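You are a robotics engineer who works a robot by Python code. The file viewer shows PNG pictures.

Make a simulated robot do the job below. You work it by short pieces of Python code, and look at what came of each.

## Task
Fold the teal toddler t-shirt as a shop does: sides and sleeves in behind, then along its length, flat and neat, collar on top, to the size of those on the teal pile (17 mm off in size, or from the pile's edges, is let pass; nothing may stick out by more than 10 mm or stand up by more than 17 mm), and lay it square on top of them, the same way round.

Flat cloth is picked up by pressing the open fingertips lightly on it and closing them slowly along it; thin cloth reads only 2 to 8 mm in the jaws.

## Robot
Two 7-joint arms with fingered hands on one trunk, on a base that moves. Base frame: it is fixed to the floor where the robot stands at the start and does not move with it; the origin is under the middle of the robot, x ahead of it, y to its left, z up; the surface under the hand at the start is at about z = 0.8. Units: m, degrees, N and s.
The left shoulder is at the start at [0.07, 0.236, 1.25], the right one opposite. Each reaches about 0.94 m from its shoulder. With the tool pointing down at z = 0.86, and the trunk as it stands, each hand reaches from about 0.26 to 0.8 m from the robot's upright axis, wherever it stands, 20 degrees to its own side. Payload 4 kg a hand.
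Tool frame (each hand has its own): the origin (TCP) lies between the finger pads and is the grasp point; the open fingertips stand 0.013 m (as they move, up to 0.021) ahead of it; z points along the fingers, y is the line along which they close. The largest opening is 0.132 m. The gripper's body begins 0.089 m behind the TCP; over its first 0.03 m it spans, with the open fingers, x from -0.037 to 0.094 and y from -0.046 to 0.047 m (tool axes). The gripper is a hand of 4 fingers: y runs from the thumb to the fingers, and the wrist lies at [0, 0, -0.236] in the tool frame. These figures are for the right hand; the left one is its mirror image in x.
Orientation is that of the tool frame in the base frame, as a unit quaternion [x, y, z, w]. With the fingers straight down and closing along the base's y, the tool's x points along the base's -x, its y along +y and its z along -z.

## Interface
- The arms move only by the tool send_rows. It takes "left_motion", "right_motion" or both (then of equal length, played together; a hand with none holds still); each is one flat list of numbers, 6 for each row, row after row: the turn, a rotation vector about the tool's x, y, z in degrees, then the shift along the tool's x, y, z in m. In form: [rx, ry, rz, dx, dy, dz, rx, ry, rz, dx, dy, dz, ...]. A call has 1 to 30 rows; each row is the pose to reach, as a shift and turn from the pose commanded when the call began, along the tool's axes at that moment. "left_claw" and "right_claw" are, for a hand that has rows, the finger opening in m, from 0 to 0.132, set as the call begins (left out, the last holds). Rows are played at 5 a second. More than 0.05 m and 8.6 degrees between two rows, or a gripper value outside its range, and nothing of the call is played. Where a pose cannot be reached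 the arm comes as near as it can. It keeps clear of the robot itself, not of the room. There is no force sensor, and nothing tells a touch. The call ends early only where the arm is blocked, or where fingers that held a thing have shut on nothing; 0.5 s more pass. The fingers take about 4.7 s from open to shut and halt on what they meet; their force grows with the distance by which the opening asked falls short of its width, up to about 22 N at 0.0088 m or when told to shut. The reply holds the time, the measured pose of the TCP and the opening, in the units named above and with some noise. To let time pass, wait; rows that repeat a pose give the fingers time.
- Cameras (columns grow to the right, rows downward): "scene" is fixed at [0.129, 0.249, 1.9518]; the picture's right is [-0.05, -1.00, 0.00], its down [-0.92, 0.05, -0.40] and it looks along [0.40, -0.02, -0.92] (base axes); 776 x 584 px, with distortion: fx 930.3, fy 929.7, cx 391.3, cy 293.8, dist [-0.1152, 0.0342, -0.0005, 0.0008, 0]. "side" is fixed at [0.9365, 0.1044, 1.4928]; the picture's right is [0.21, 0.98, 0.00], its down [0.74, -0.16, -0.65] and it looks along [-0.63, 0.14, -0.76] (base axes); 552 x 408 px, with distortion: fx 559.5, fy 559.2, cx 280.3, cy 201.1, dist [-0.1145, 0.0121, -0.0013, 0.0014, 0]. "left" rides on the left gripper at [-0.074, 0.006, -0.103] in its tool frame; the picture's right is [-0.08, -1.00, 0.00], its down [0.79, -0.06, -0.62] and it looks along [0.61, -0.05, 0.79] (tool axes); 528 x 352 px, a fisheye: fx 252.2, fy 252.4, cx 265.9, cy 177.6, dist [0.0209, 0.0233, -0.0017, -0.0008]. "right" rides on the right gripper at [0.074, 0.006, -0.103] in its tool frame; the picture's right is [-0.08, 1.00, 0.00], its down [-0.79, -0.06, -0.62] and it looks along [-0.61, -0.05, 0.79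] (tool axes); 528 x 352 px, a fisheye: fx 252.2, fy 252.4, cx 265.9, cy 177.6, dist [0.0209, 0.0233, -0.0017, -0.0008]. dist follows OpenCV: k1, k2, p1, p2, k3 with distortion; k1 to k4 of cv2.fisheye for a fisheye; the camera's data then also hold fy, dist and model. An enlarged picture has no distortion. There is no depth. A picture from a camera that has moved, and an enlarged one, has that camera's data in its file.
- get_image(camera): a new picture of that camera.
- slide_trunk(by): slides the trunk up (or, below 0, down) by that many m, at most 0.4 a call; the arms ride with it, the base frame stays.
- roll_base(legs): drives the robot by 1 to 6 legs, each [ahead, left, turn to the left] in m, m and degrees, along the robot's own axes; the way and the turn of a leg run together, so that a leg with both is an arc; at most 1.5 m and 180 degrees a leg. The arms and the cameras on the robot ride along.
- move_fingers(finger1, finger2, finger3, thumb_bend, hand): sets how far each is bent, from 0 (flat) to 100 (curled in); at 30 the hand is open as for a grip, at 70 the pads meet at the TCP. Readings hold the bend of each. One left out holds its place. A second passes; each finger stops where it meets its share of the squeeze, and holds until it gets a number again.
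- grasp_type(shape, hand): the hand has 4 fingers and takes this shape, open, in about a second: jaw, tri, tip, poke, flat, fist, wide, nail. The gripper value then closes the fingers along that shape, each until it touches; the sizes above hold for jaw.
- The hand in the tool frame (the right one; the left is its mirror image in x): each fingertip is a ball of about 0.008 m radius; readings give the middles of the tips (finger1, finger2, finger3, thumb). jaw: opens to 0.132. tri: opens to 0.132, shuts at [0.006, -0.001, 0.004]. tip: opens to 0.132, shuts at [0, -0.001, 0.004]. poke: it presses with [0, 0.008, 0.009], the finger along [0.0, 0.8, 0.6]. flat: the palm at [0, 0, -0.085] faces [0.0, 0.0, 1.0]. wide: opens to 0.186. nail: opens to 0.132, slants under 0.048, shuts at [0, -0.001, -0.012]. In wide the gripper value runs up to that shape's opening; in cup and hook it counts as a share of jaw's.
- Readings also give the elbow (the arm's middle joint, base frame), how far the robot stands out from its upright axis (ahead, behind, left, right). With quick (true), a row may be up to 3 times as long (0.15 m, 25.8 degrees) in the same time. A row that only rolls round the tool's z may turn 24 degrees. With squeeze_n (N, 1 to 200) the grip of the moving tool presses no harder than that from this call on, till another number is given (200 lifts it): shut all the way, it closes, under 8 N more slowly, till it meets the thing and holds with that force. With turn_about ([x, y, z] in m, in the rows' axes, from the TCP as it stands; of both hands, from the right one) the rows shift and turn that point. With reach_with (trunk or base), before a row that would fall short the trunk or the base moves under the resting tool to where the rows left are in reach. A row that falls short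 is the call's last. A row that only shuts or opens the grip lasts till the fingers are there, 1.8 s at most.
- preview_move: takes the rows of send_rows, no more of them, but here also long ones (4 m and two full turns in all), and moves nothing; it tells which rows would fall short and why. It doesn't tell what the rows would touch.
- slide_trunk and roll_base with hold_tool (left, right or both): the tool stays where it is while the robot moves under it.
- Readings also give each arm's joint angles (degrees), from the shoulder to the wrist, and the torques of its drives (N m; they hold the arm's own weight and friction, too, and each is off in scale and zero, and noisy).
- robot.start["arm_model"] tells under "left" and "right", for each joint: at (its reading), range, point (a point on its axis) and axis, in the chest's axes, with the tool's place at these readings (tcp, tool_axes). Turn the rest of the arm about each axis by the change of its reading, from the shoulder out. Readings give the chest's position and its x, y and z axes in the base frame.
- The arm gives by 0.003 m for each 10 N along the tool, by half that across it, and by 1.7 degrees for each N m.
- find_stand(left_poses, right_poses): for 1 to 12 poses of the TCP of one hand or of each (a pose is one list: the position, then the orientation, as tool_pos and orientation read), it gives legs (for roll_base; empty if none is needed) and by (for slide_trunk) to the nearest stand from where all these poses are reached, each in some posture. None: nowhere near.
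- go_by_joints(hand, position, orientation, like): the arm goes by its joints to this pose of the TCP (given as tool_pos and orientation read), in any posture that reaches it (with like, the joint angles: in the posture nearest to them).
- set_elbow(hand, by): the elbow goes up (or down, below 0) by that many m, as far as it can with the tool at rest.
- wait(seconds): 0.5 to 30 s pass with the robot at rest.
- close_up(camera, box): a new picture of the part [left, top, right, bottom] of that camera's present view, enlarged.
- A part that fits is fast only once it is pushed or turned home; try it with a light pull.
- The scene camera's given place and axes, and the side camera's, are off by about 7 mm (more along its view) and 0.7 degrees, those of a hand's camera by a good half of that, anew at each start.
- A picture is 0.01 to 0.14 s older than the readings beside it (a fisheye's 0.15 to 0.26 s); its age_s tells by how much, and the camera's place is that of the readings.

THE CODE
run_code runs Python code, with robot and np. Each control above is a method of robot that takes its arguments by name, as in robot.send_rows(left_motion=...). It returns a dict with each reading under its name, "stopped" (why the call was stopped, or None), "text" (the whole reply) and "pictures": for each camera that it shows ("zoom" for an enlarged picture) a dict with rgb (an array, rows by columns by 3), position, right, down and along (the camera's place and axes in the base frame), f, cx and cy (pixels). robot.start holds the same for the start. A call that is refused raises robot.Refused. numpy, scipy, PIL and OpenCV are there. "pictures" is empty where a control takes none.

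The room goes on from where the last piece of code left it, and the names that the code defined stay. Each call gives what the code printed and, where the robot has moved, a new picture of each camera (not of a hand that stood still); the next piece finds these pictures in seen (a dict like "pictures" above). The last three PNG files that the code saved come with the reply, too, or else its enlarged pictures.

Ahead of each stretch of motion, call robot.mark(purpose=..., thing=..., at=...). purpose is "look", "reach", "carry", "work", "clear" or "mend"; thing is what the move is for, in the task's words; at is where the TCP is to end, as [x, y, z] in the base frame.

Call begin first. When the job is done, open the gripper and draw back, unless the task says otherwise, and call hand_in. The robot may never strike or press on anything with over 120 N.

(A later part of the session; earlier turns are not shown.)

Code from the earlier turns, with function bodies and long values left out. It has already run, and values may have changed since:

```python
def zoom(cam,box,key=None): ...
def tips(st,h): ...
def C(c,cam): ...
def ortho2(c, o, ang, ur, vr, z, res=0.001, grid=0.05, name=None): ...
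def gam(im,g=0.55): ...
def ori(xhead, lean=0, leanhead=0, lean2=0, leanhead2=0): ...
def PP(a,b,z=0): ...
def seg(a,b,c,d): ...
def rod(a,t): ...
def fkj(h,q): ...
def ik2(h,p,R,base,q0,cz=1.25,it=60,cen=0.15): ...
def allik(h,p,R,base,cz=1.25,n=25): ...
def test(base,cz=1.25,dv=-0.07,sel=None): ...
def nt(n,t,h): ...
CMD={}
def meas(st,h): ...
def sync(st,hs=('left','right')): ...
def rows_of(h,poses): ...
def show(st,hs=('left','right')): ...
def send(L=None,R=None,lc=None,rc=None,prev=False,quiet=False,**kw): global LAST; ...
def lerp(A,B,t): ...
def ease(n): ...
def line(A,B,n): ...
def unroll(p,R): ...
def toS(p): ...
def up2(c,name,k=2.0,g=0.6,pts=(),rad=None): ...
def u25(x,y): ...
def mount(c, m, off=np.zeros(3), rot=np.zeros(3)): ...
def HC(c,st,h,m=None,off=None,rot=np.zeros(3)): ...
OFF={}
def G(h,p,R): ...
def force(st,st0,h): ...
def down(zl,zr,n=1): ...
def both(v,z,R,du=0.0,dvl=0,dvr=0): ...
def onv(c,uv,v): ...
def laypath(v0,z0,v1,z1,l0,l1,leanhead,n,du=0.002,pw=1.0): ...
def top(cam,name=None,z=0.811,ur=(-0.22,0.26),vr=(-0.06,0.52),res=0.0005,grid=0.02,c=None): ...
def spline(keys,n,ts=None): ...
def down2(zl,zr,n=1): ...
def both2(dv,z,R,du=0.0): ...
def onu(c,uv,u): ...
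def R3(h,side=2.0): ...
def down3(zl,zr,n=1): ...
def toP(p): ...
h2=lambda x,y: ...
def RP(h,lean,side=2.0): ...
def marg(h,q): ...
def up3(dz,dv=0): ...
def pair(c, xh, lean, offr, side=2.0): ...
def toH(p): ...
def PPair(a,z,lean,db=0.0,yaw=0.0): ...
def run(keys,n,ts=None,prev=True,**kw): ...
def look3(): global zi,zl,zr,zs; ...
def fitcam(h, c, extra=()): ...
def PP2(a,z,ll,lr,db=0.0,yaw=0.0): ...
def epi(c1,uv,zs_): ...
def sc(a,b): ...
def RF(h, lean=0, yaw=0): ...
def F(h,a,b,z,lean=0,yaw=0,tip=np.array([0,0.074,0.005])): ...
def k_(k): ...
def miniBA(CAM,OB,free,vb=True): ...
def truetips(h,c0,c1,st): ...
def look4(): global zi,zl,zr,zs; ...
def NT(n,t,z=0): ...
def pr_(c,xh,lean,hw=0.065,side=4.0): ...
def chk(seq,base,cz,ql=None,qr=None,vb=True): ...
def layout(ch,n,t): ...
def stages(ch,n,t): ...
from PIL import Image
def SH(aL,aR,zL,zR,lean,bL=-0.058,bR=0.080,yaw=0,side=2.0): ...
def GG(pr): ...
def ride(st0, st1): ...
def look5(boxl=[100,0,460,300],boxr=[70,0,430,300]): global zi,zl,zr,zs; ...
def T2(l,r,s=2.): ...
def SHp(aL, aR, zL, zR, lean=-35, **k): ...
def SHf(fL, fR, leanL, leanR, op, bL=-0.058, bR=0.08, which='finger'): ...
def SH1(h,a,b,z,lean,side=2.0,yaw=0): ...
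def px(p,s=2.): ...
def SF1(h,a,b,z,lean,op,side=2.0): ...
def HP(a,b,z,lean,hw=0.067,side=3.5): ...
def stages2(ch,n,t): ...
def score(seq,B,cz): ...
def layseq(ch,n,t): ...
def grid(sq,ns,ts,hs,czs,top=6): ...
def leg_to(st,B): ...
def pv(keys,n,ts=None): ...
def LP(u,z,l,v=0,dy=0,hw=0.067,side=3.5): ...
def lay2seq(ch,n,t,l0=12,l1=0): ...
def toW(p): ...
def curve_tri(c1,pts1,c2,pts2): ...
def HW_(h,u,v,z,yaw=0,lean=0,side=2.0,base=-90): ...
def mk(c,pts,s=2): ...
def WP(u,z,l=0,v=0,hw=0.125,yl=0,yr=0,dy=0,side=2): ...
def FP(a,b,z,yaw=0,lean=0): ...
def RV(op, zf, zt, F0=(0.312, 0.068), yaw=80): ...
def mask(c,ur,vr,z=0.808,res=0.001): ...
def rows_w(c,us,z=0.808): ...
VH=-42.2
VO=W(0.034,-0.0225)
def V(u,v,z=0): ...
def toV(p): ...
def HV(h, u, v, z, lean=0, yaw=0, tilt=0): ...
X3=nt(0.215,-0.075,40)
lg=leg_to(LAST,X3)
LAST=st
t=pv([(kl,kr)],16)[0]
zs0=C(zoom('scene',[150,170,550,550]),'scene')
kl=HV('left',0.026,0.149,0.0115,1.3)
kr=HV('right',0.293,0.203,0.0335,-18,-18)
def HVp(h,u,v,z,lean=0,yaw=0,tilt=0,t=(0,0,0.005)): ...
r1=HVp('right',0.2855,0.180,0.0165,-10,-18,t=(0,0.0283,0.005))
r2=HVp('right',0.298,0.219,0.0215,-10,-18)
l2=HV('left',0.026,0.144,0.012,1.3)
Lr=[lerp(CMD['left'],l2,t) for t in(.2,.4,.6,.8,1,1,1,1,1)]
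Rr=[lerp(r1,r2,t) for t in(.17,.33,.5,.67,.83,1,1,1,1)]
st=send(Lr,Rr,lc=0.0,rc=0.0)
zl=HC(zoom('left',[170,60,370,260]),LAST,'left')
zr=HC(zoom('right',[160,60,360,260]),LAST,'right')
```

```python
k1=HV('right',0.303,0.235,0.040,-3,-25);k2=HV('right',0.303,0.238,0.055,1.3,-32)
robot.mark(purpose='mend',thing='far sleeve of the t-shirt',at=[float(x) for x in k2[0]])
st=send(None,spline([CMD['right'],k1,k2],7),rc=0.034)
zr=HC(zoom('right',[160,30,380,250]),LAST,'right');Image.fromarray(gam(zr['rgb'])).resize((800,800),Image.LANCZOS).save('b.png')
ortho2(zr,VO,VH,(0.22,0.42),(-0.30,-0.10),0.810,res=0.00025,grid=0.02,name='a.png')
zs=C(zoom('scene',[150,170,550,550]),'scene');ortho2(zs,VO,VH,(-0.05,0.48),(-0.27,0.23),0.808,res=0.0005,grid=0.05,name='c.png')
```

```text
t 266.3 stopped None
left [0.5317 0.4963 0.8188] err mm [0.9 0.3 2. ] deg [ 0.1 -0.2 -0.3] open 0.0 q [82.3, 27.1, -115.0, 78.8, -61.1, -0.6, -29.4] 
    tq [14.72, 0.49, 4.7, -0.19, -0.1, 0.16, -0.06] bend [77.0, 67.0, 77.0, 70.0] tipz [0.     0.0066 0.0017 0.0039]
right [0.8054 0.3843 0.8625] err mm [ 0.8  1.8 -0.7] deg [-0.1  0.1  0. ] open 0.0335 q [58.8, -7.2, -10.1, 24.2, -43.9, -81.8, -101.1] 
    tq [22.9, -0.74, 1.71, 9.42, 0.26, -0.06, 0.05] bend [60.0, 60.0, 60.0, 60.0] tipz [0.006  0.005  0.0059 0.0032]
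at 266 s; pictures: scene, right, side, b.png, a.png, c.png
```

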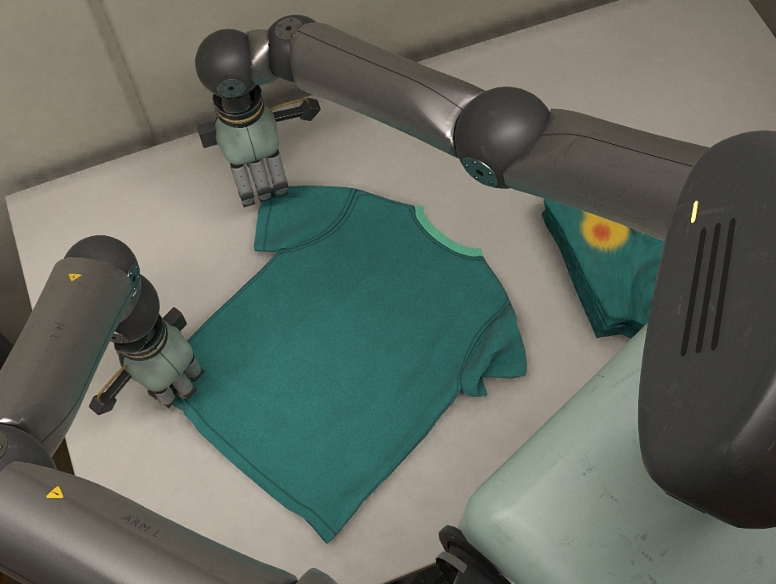

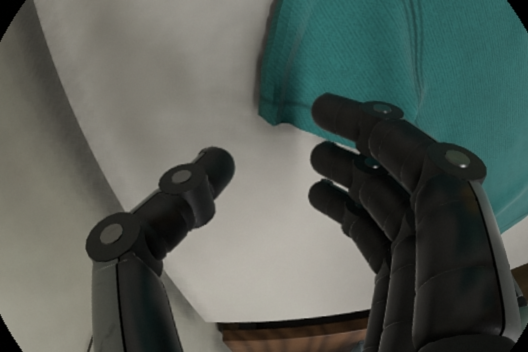

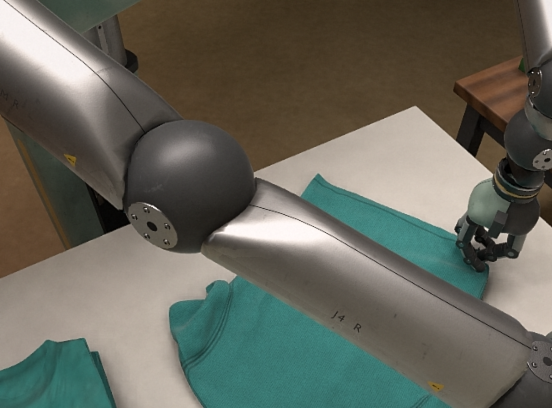

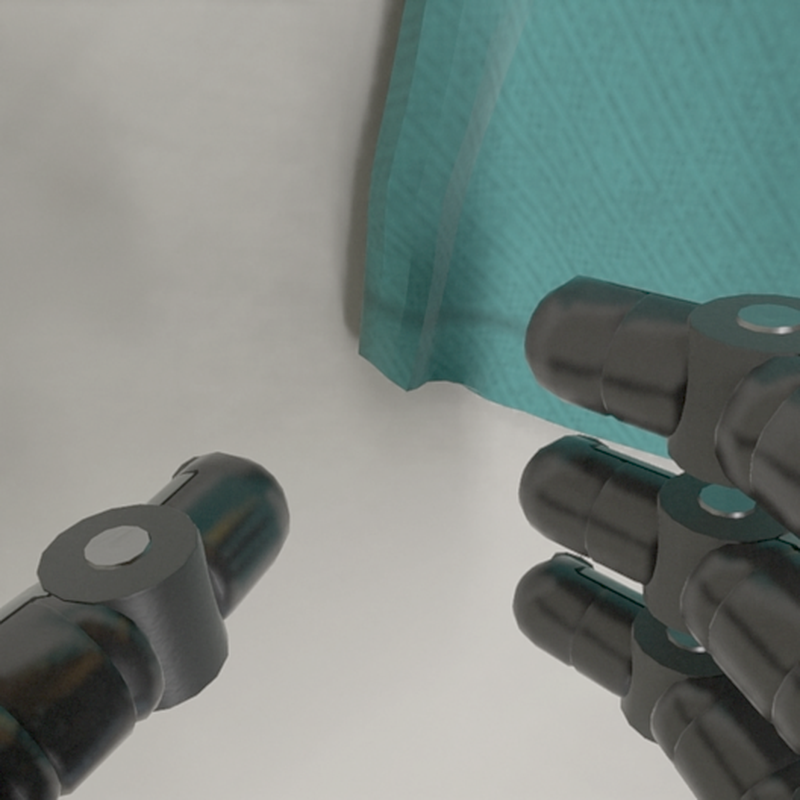

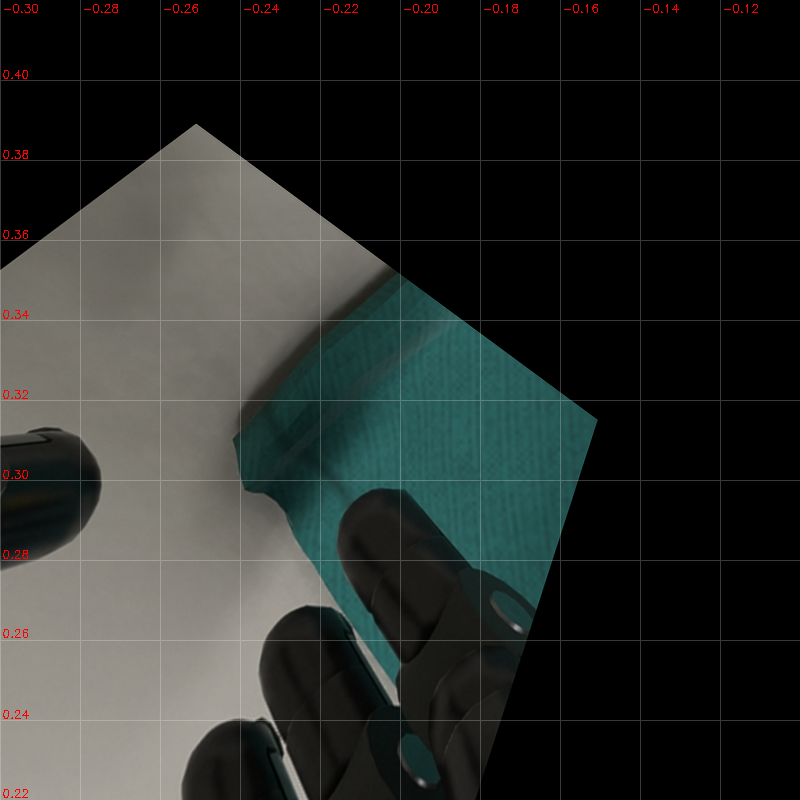

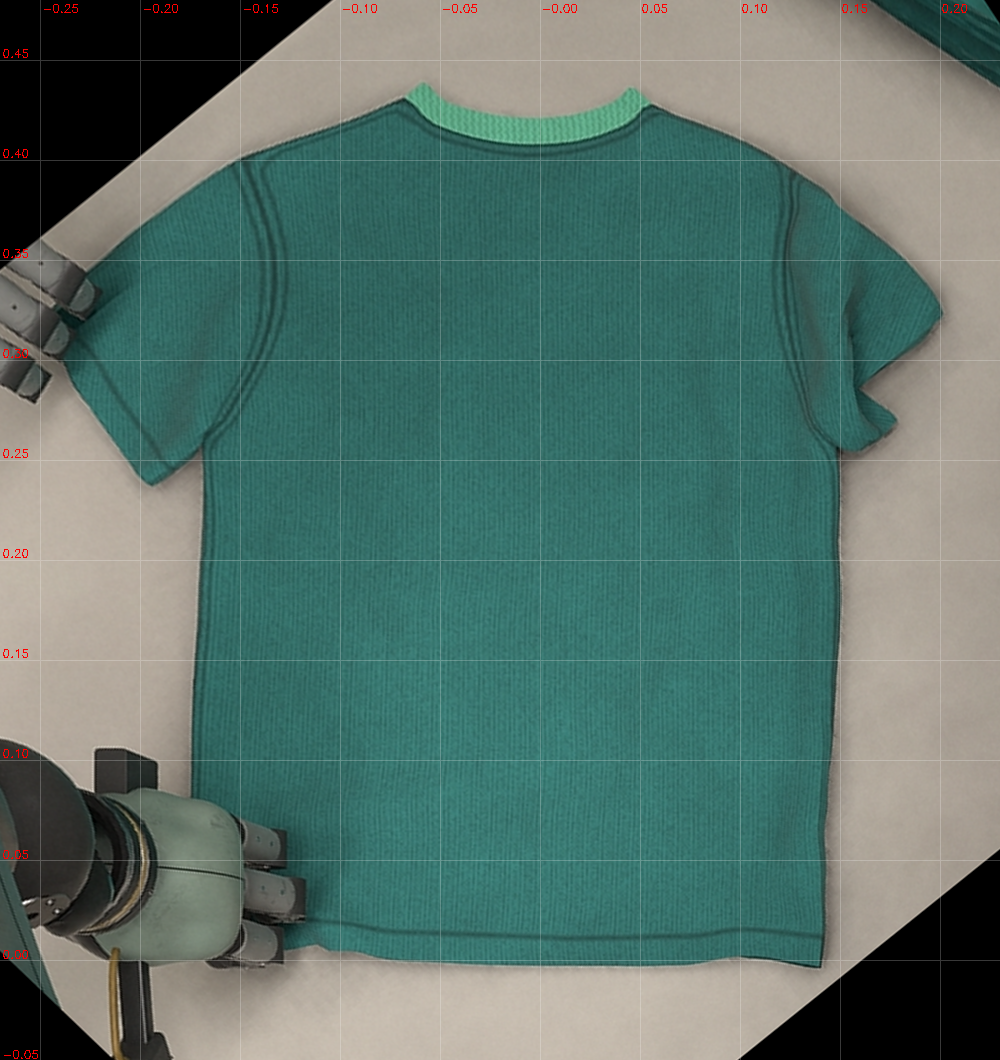

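```python
print(LAST['right_elbow'],LAST['left_elbow'],LAST['chest position'])
B=LAST['robot x, y, heading']
far=[('',(HV('left',0.026,v1,z1,l1),HV('right',u2,v2,z2,l2,y2))) for v1,z1,l1,u2,v2,z2,l2,y2 in[(0.144,.012,0,0.316,0.225,.011,0,-35),(0.12,.05,-10,0.32,0.19,.10,-10,-20),(0.07,.06,-20,0.32,0.07,.14,-10,0),(0.03,.025,-35,0.315,-0.04,.03,-30,25)]]
for cz in(1.33,1.27): chk(far,B,cz)
print('present branch');chk(far,B,1.33,np.array(LAST['left_joint angles']),np.array(LAST['right_joint angles']))
```

```text
[0.6381, 0.0949, 1.1779] [0.2881, 0.526, 1.274] [0.2307, -0.0011, 1.3297]
           [  85.   25. -121.   78.  -56.    2.  -27.] [  74.  -14. -146.   12.  -53.   44.  -13.] err 0 7 marg 1 clr 0.297
           [  89.   32. -121.   98.  -56.  -14.  -18.] [  80.  -15. -102.    3.  -79.    4.  -57.] err 0 31 marg 1 clr 0.298
           [  88.   35. -121.  115.  -58.  -34.   -8.] [  79.  -19. -139.    3.  -83.   43.  -71.] err 0 116 marg 1 clr 0.297
           [  74.   35. -122.  119.  -54.  -66.   -6.] [  63.    7.  -70.    3.  -79.   11. -144.] err 0 168 marg 1 clr 0.441
           [  93.   27. -122.   85.  -59.    5.  -23.] [  84.   -9. -135.   26.  -61.   36.  -16.] err 0 0 marg 12 clr 0.302
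           [  98.   33. -122.  104.  -59.   -9.  -13.] [ 102.   11. -123.   74.  -61.    9.  -13.] err 0 0 marg 23 clr 0.298
           [  99.   35. -123.  121.  -62.  -28.   -0.] [ 112.   25. -122.  109.  -60.    2.  -16.] err 0 0 marg 22 clr 0.314
           [  89.   27. -129.  128.  -70.  -58.   20.] [  84.   50. -121.  132.  -34.  -44.  -63.] err 0 0 marg 12 clr 0.344
present branch
           [  83.   26. -118.   78.  -59.    0.  -29.] [  54.   -6.  -13.   26.  -37.  -78. -104.] err 0 0 marg 17 clr 0.303
           [  87.   33. -118.   98.  -58.  -15.  -19.] [  36.   -9.   -1.   70.  -55. -102. -108.] err 0 0 marg 13 clr 0.294
           [  87.   36. -121.  115.  -58.  -34.   -8.] [  15.   -3.  -15.  109.   -1. -114. -171.] err 0 2 marg 1 clr 0.311
           [  74.   35. -122.  119.  -54.  -66.   -6.] [ -15.    3.    2.  122.  -65.  -69. -145.] err 0 0 marg 19 clr 0.344
at 266 s; pictures: none, as the robot has not moved
```

```python
robot.mark(purpose='mend',thing='far sleeve of the t-shirt',at=[float(x) for x in CMD['right'][0]])
st=robot.slide_trunk(by=-0.06,hold_tool='both');LAST=st;show(st);print(st['right_elbow'])
st=robot.set_elbow(hand='right',by=0.15);LAST=st;show(st);print(st['right_elbow'],st['text'][:300])
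```

```text
t 267.9 stopped None
left [0.5317 0.4962 0.8192] err mm [0.9 0.2 2.4] deg [ 0.1 -0.2 -0.3] open 0.0 q [88.8, 29.7, -113.7, 85.6, -66.0, 1.5, -26.0] 
    tq [15.13, -0.42, 5.11, -1.05, 0.07, -0.15, -0.12] bend [77.0, 67.0, 77.0, 70.0] tipz [0.     0.0071 0.0017 0.0031]
right [0.8053 0.3838 0.8637] err mm [0.7 1.3 0.5] deg [-0.1  0.1  0.1] open 0.0335 q [58.9, -8.7, 0.0, 32.4, -55.6, -94.6, -93.0] 
    tq [23.59, -1.0, 0.79, 8.93, 0.38, 0.12, -0.04] bend [60.0, 60.0, 60.0, 60.0] tipz [0.006  0.005  0.0059 0.0032]
[0.6361, 0.098, 1.1199]
t 269.1 stopped None
left [0.5316 0.4961 0.8192] err mm [0.8 0.1 2.4] deg [ 0.1 -0.2 -0.3] open 0.0 q [88.9, 29.8, -113.6, 85.8, -66.1, 1.6, -25.9] 
    tq [15.5, 0.59, 5.2, -0.51, -0.22, 0.03, -0.07] bend [77.0, 67.0, 77.0, 70.0] tipz [0.     0.0071 0.0017 0.0031]
right [0.8063 0.3841 0.8637] err mm [1.7 1.6 0.5] deg [-0.2  0.1  0.1] open 0.0335 q [76.0, -7.7, -22.9, 3.4, -64.9, -66.6, -80.3] 
    tq [24.45, -0.36, 2.21, 8.34, 0.37, -0.06, -0.03] bend [60.0, 60.0, 60.0, 60.0] tipz [0.006  0.005  0.0059 0.0032]
[0.6551, 0.1209, 1.215] time_s: 269.1
left_tool_pos: [0.5316, 0.4961, 0.8192]
left_orientation: [0.932, -0.362, -0.003, 0.009]
left_opening: 0.0
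left_shape: jaw
left_bend: [77.0, 67.0, 77.0, 70.0]
left_fingertips: [[-0.0229, -0.0093, 0.0], [-0.0001, 0.0135, 0.0071], [0.023, -0.0072, 0.0017], [-0.0003, -0.0022, 0.0031]]
lef
at 269 s; pictures: scene, side
```

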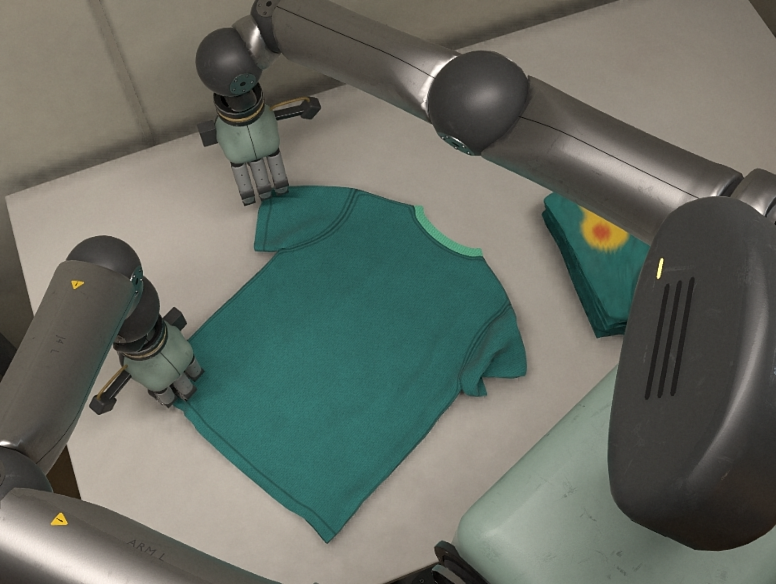

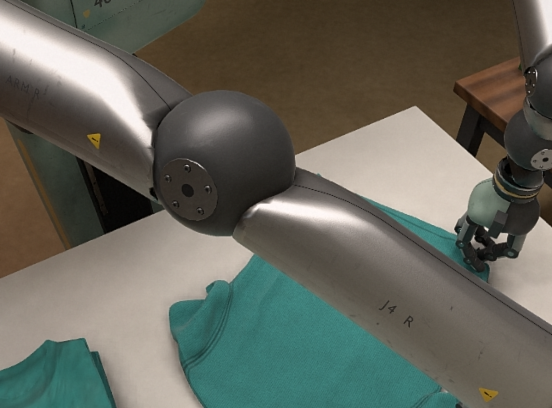

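```python
B=LAST['robot x, y, heading'];cz=LAST['chest position'][2];q0=np.array(LAST['right_joint angles'])
def fkw(h,q):
    Rb=rod([0,0,1],np.radians(B[2]));a,b,pts,J=fkj(h,q);return Rb@a+[B[0],B[1],cz],Rb@b,pts@Rb.T+[B[0],B[1],cz]
for tgt in[HV('right',0.316,0.222,0.06,0,-35),HV('right',0.316,0.215,0.09,0,-35)]:
    q1,e1,e2,_=ik2('right',*tgt,B,[90,5,-125,55,-60,20,-15],cz);print(np.round(q1),e1,e2)
    for t in np.linspace(0,1,9):
        p,Rm,pts=fkw('right',q0+(q1-q0)*t);print('  ',np.round(toV(p),3),np.round(np.degrees(np.arccos(-Rm[2,2]))),np.round(pts[3],2))
o=robot.preview_move(right_motion=rows_of('right',line(CMD['right'],HV('right',0.316,0.225,0.011,1.3,-35),5)));print(o['text'])
```

```text
[  91.   -3. -128.   37.  -66.   30.  -16.] 3.152427400121712e-13 0.0
   [0.301 0.239 0.065] 1.0 [0.65 0.12 1.22]
   [0.303 0.285 0.09 ] 9.0 [0.65 0.12 1.22]
   [0.295 0.318 0.115] 16.0 [0.65 0.12 1.23]
   [0.279 0.337 0.132] 21.0 [0.65 0.13 1.23]
   [0.263 0.34  0.137] 23.0 [0.65 0.13 1.24]
   [0.254 0.329 0.129] 21.0 [0.65 0.12 1.24]
   [0.258 0.304 0.11 ] 17.0 [0.66 0.12 1.25]
   [0.278 0.269 0.086] 9.0 [0.66 0.12 1.25]
   [0.317 0.226 0.064] 0.0 [0.67 0.11 1.26]
[  96.   -0. -127.   46.  -65.   30.  -12.] 1.1102230246251565e-13 0.0
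   [0.301 0.239 0.065] 1.0 [0.65 0.12 1.22]
   [0.304 0.294 0.103] 10.0 [0.65 0.12 1.23]
   [0.294 0.333 0.141] 19.0 [0.65 0.12 1.24]
   [0.275 0.353 0.168] 25.0 [0.66 0.12 1.25]
   [0.255 0.355 0.179] 27.0 [0.66 0.12 1.25]
   [0.243 0.341 0.171] 25.0 [0.66 0.12 1.26]
   [0.247 0.311 0.149] 19.0 [0.67 0.11 1.27]
   [0.271 0.27  0.12 ] 11.0 [0.67 0.11 1.28]
   [0.317 0.219 0.094] 0.0 [0.68 0.1  1.29]
every row is in reach
right fingertips at the last pose, as now bent (base frame): [[0.786, 0.337, 0.814], [0.781, 0.359, 0.815], [0.776, 0.381, 0.814], [0.831, 0.37, 0.816]]
at 269 s; pictures: scene, side
```

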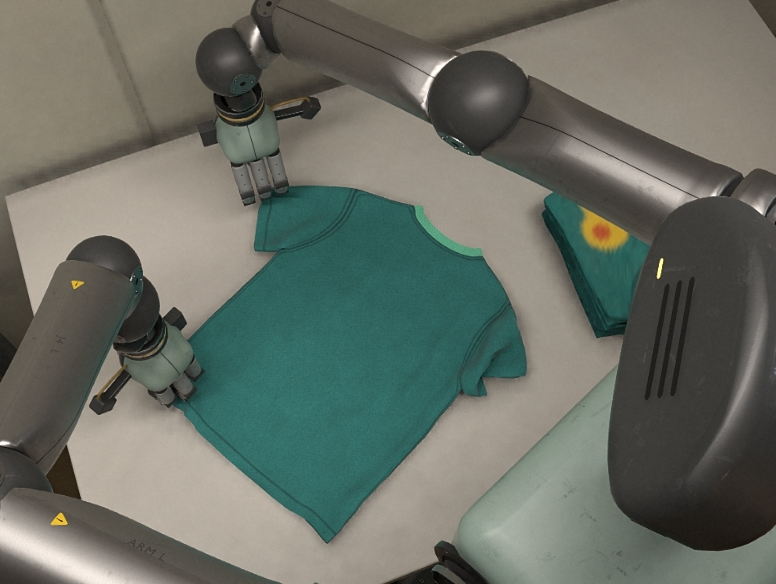

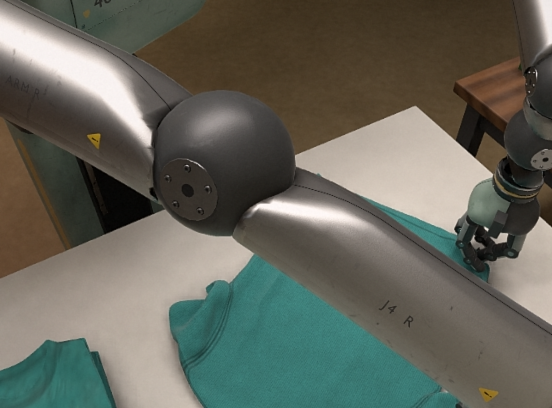

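```python
tgt=HV('right',0.316,0.220,0.065,0,-35)
q1,e1,e2,_=ik2('right',*tgt,B,[90,5,-125,55,-60,20,-15],cz);print(np.round(q1))
robot.mark(purpose='mend',thing='far sleeve of the t-shirt',at=[float(x) for x in tgt[0]])
st=robot.go_by_joints(hand='right',position=[float(x) for x in tgt[0]],orientation=[float(x) for x in tgt[1].as_quat()],like=[float(x) for x in q1]);LAST=st;CMD['right']=tgt;show(st);print(st['right_elbow'])
if st['right_joint angles'][2]<-90:
    st=robot.roll_base(legs=[[0.03,0,0]],hold_tool='both');LAST=st;show(st);print(st['robot x, y, heading'])
```

```text
[  92.   -2. -128.   40.  -66.   30.  -15.]
t 272.8 stopped None
left [0.5317 0.4963 0.8193] err mm [0.9 0.3 2.5] deg [ 0.1 -0.2 -0.3] open 0.0 q [89.0, 29.8, -113.6, 85.9, -66.2, 1.6, -25.9] 
    tq [14.63, -0.12, 5.11, -0.68, 0.01, -0.02, -0.08] bend [77.0, 67.0, 77.0, 70.0] tipz [0.     0.0071 0.0017 0.0031]
right [0.803  0.361  0.8742] err mm [0.8 0.6 1. ] deg [-0.1 -0.1  0.2] open 0.0335 q [92.8, -0.5, -124.2, 43.2, -67.1, 26.0, -14.9] 
    tq [23.64, 0.73, 4.53, -3.16, 0.2, 0.12, -0.03] bend [60.0, 60.0, 60.0, 60.0] tipz [0.006  0.005  0.0059 0.0032]
[0.6801, 0.1038, 1.268]
t 274.2 stopped None
left [0.5309 0.4952 0.8196] err mm [ 0.1 -0.8  2.8] deg [ 0.2 -0.2 -0.3] open 0.0 q [88.8, 32.9, -113.1, 93.4, -66.7, -1.6, -22.0] 
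    tq [14.04, -0.67, 5.22, -0.39, -0.01, 0.19, -0.11] bend [77.0, 66.0, 77.0, 70.0] tipz [0.     0.0071 0.0015 0.0032]
right [0.8014 0.3604 0.8746] err mm [-0.8 -0.   1.4] deg [-0.1 -0.1  0.2] open 0.0335 q [94.4, 6.2, -118.9, 57.8, -67.5, 18.2, -8.9] 
    tq [22.74, 0.84, 5.94, -1.95, 0.27, 0.15, -0.04] bend [60.0, 60.0, 60.0, 60.0] tipz [0.006  0.005  0.0059 0.0032]
[0.2472, 0.0124, 39.9]
at 274 s; pictures: scene, right, side
```

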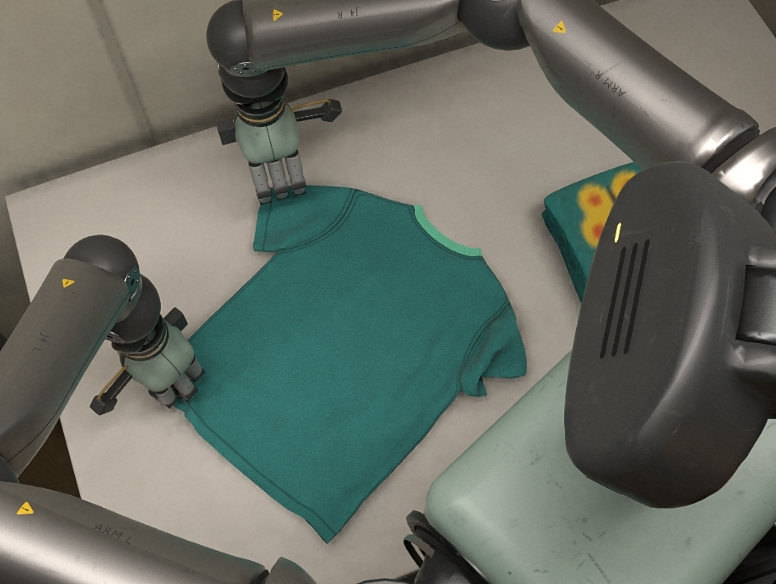

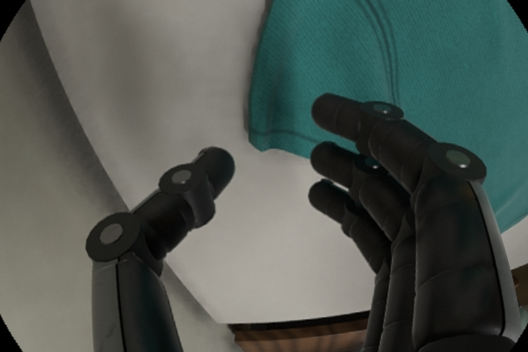

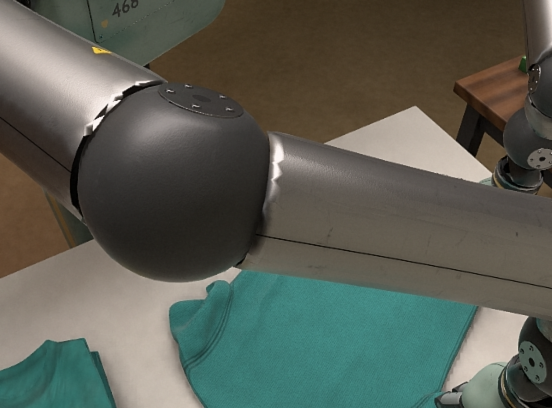

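```python
sync(LAST)
zr=HC(zoom('right',[170,30,390,250]),LAST,'right');ortho2(zr,VO,VH,(0.22,0.42),(-0.30,-0.10),0.810,res=0.00025,grid=0.02,name='a.png')
print(np.round(toV(CMD['right'][0]+OFF['right']),4),np.round(toV(CMD['left'][0]+OFF['left']),4))
zs=C(zoom('scene',[230,170,380,270]),'scene');ortho2(zs,VO,VH,(0.22,0.42),(-0.30,-0.10),0.810,res=0.00025,grid=0.02,name='c.png')
```

```text
[0.3155 0.2195 0.0664] [0.0266 0.1434 0.0148]
at 274 s; pictures: a.png, c.png
```

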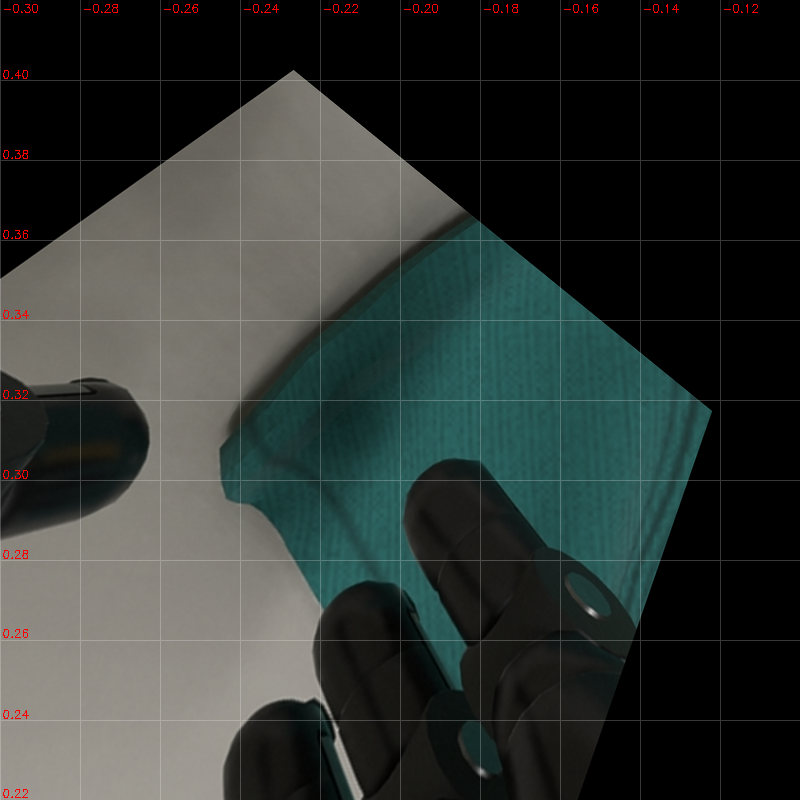

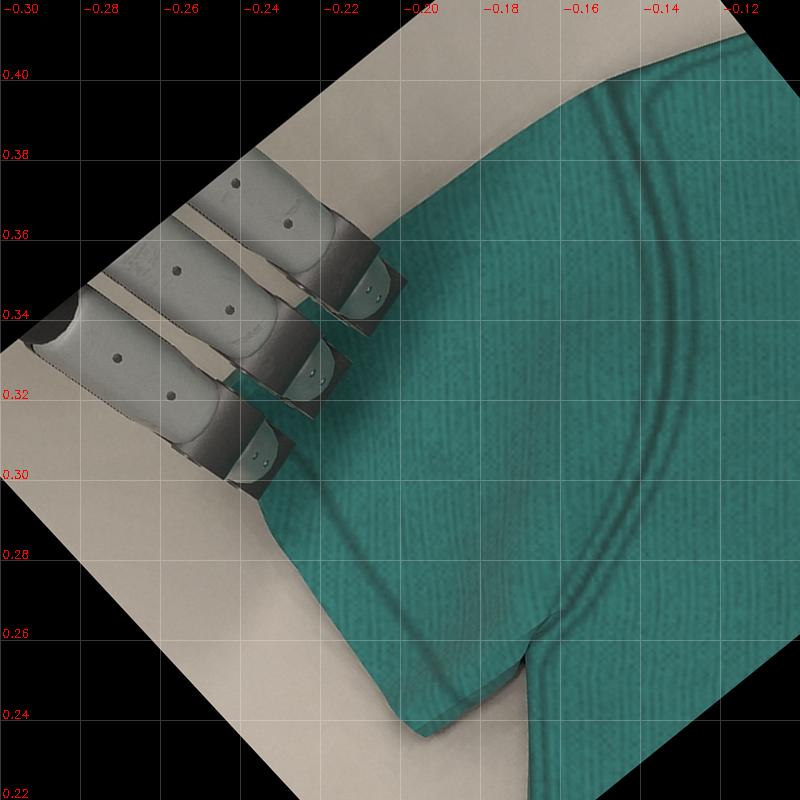

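```python
kr=HV('right',0.320,0.225,0.0108,1.3,-42)
robot.mark(purpose='reach',thing='far sleeve of the t-shirt',at=[float(x) for x in kr[0]])
st=send(None,line(CMD['right'],kr,6))
r2=HV('right',0.317,0.2215,0.0112,1.3,-42)
st=send(None,[lerp(kr,r2,t) for t in(.2,.4,.6,.8,1,1,1,1)],rc=0.0)
zr=HC(zoom('right',[160,60,360,260]),LAST,'right');Image.fromarray(gam(zr['rgb'])).resize((800,800),Image.LANCZOS).save('b.png')
```

```text
t 275.7 stopped None
left [0.5309 0.4952 0.8202] err mm [0.  0.  0.6] deg [-0.1  0.1 -0. ] open 0.0 q [88.9, 32.9, -113.0, 93.4, -66.8, -1.4, -22.0] 
    tq [15.14, -0.32, 5.74, -0.59, 0.07, -0.04, -0.09] bend [77.0, 66.0, 77.0, 70.0] tipz [0.     0.0072 0.0015 0.0018]
right [0.8086 0.3626 0.8196] err mm [0.1 1.2 0.6] deg [0.1 0.  0.4] open 0.0335 q [87.3, 2.7, -120.5, 46.7, -64.9, 19.4, -7.4] 
    tq [22.73, 0.76, 5.07, -1.57, 0.48, 0.13, -0.02] bend [60.0, 60.0, 60.0, 60.0] tipz [0.006  0.005  0.0059 0.0032]
t 279.2 stopped None
left [0.531  0.4953 0.8201] err mm [0.1 0.1 0.5] deg [-0.1  0.1 -0. ] open 0.0 q [88.9, 32.8, -113.0, 93.4, -66.8, -1.4, -22.0] 
    tq [15.41, 0.26, 5.75, -0.41, -0.13, -0.02, -0.08] bend [77.0, 66.0, 77.0, 70.0] tipz [ 0.      0.0072 -0.0003  0.0018]
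right [0.8054 0.3618 0.8204] err mm [1.5 0.9 1. ] deg [0.1 0.  0.2] open 0.0 q [87.5, 3.3, -120.0, 48.2, -65.0, 18.7, -6.6] 
    tq [21.79, 0.96, 4.9, -1.21, 0.18, 0.13, 0.0] bend [77.0, 68.0, 78.0, 70.0] tipz [0.0012 0.0072 0.     0.0029]
at 280 s; pictures: scene, right, side, b.png
```

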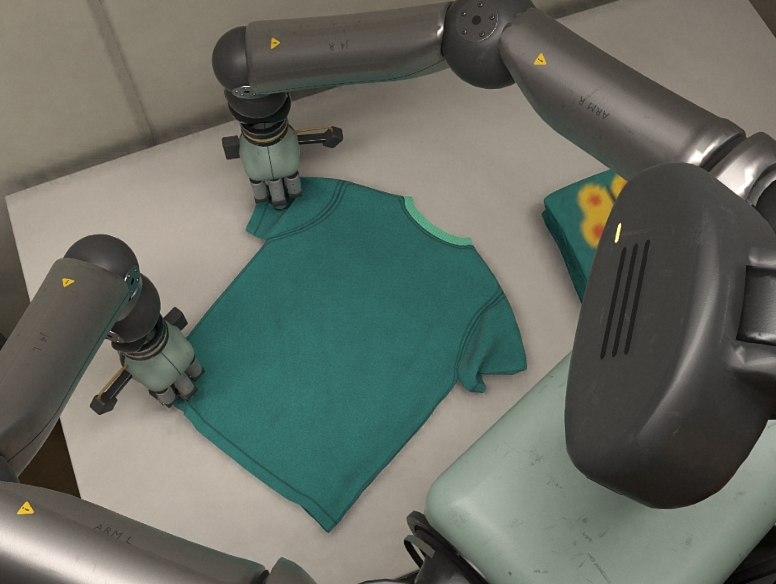

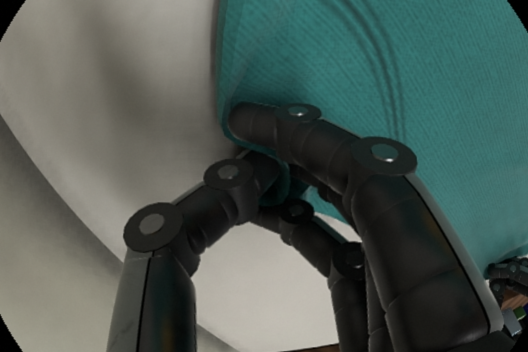

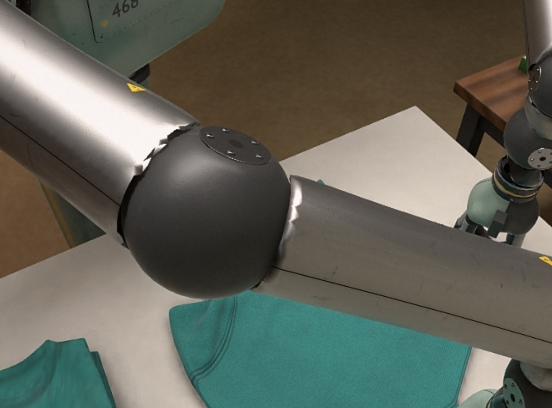

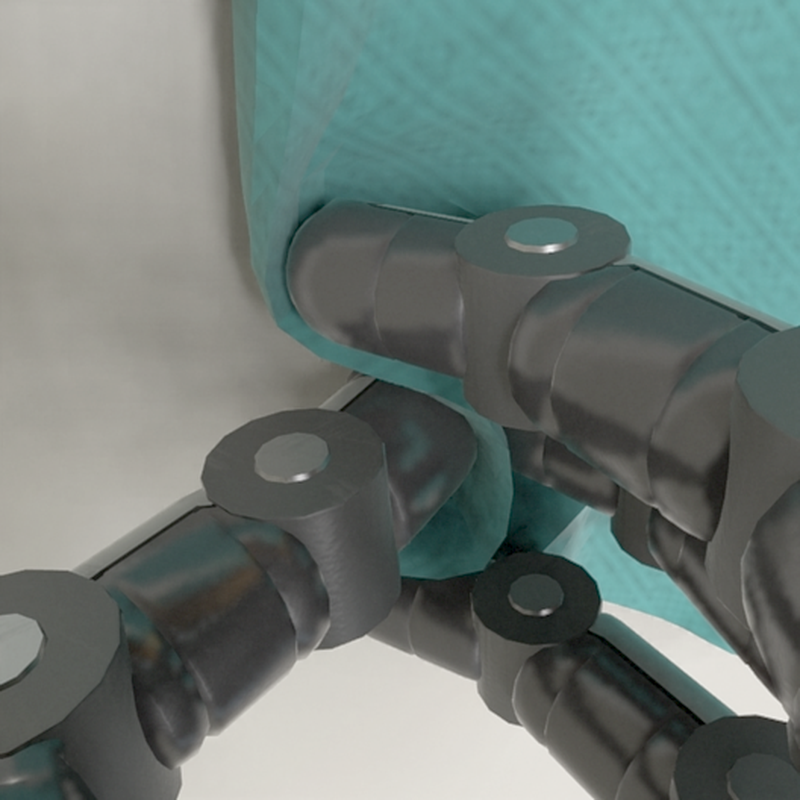

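```python
zs=C(zoom('scene',[150,160,550,550]),'scene');ortho2(zs,VO,VH,(-0.05,0.48),(-0.27,0.23),0.808,res=0.0005,grid=0.05,name='c.png')
def teal(c,o,ang,ur,vr,z,res=0.001):
    im=ortho2(c,o,ang,ur,vr,z,res=res,grid=0).astype(int);return (im[...,1]-im[...,0]>22)&(im[...,1]>im[...,0]*1.35)
def edges(c,us,z=0.808,o=None,ang=None):
    o=VO if o is None else o;ang=VH if ang is None else ang
    m=teal(c,o,ang,(-0.05,0.55),(-0.3,0.3),z,0.0005);out=[]
    for u in us:
        r=m[int(round((0.55-u)/0.0005))];lab=np.cumsum(np.r_[0,np.diff(r.astype(int))!=0]);best=None
        for k in np.unique(lab[r]):
            i=np.where(lab==k)[0]
            if best is None or len(i)>len(best):best=i
        if best is not None: out.append((u,0.3-best[0]*0.0005,0.3-best[-1]*0.0005))
    out=np.array(out)
    for u,a,b in out: print('u %.2f far %.4f near %.4f  mid %.4f w %.4f'%(u,a,b,(a+b)/2,a-b))
    return out
e=edges(zs,[0.02,0.11,0.14,0.17,0.2,0.23,0.25])
```

```text
u 0.02 far 0.1155 near -0.1335  mid -0.0090 w 0.2490
u 0.11 far 0.1805 near -0.1340  mid 0.0232 w 0.3145
u 0.14 far 0.1835 near -0.1355  mid 0.0240 w 0.3190
u 0.17 far 0.1855 near -0.1365  mid 0.0245 w 0.3220
u 0.20 far 0.1875 near -0.1370  mid 0.0252 w 0.3245
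u 0.23 far 0.1895 near -0.1370  mid 0.0262 w 0.3265
u 0.25 far 0.1905 near -0.1375  mid 0.0265 w 0.3280
at 280 s; pictures: c.png
```

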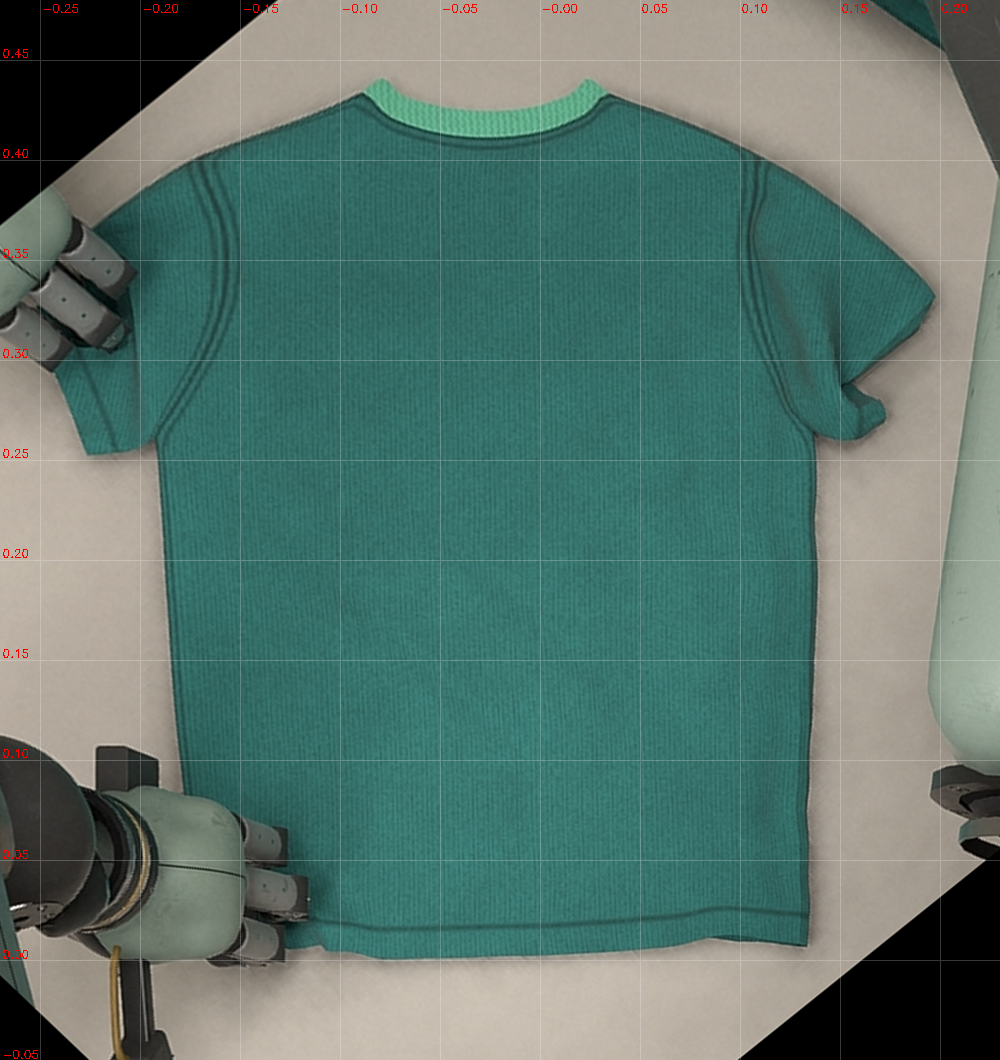

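```python
B=LAST['robot x, y, heading'];cz=LAST['chest position'][2]
keys=[(HV('left',0.033,0.160,0.022,-6),HV('right',0.324,0.238,0.024,-14,-38)),(HV('left',0.046,0.186,0.027,-10),HV('right',0.337,0.264,0.032,-24,-34))]
chk([('',k) for k in keys],B,cz,np.array(LAST['left_joint angles']),np.array(LAST['right_joint angles']))
t=pv(keys,10)[0];print(t)
if 'every row' in t:
    robot.mark(purpose='mend',thing='near sleeve of the t-shirt',at=[float(x) for x in keys[-1][0][0]])
    st=run(keys,10,prev=False)
    zs=C(zoom('scene',[110,120,550,540]),'scene');ortho2(zs,VO,VH,(-0.03,0.50),(-0.31,0.19),0.808,res=0.0005,grid=0.05,name='c.png')
    e=edges(zs,[0.05,0.13,0.17,0.2,0.23,0.26])
```

```text
[  94.   31. -121.   95.  -59.   -5.  -19.] [  91.    3. -123.   59.  -61.    3.   -0.] err 0 0 marg 23 clr 0.266
           [  94.   29. -121.   93.  -58.   -7.  -19.] [  90.    4. -122.   61.  -60.   -9.   -3.] err 0 0 marg 24 clr 0.244
every row is in reach
t 282.1 stopped None
left [0.5744 0.5142 0.8315] err mm [ 0.6  0.5 -0.3] deg [-0.3  0.  -0. ] open 0.0 q [89.6, 31.4, -112.5, 94.1, -63.8, -11.3, -20.0] 
    tq [16.68, -0.2, 6.45, -0.44, -0.1, -0.23, -0.08] bend [77.0, 66.0, 77.0, 70.0] tipz [ 0.      0.008  -0.0003  0.0022]
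right [0.8477 0.3791 0.84  ] err mm [ 0.4  0.2 -0.2] deg [0.1 0.1 0.3] open 0.0 q [92.1, 5.4, -123.6, 66.1, -59.4, -9.3, 0.0] 
    tq [23.36, 1.73, 6.23, -1.76, 0.2, -0.56, -0.05] bend [77.0, 67.0, 78.0, 70.0] tipz [0.0012 0.0072 0.0007 0.0014]
u 0.05 far 0.1545 near -0.0895  mid 0.0325 w 0.2440
u 0.13 far 0.2305 near -0.0870  mid 0.0717 w 0.3175
u 0.17 far 0.2380 near -0.0885  mid 0.0747 w 0.3265
u 0.20 far 0.2410 near -0.0890  mid 0.0760 w 0.3300
u 0.23 far 0.2435 near -0.0885  mid 0.0775 w 0.3320
u 0.26 far 0.2455 near -0.0875  mid 0.0790 w 0.3330
at 282 s; pictures: scene, right, left, side, c.png
```

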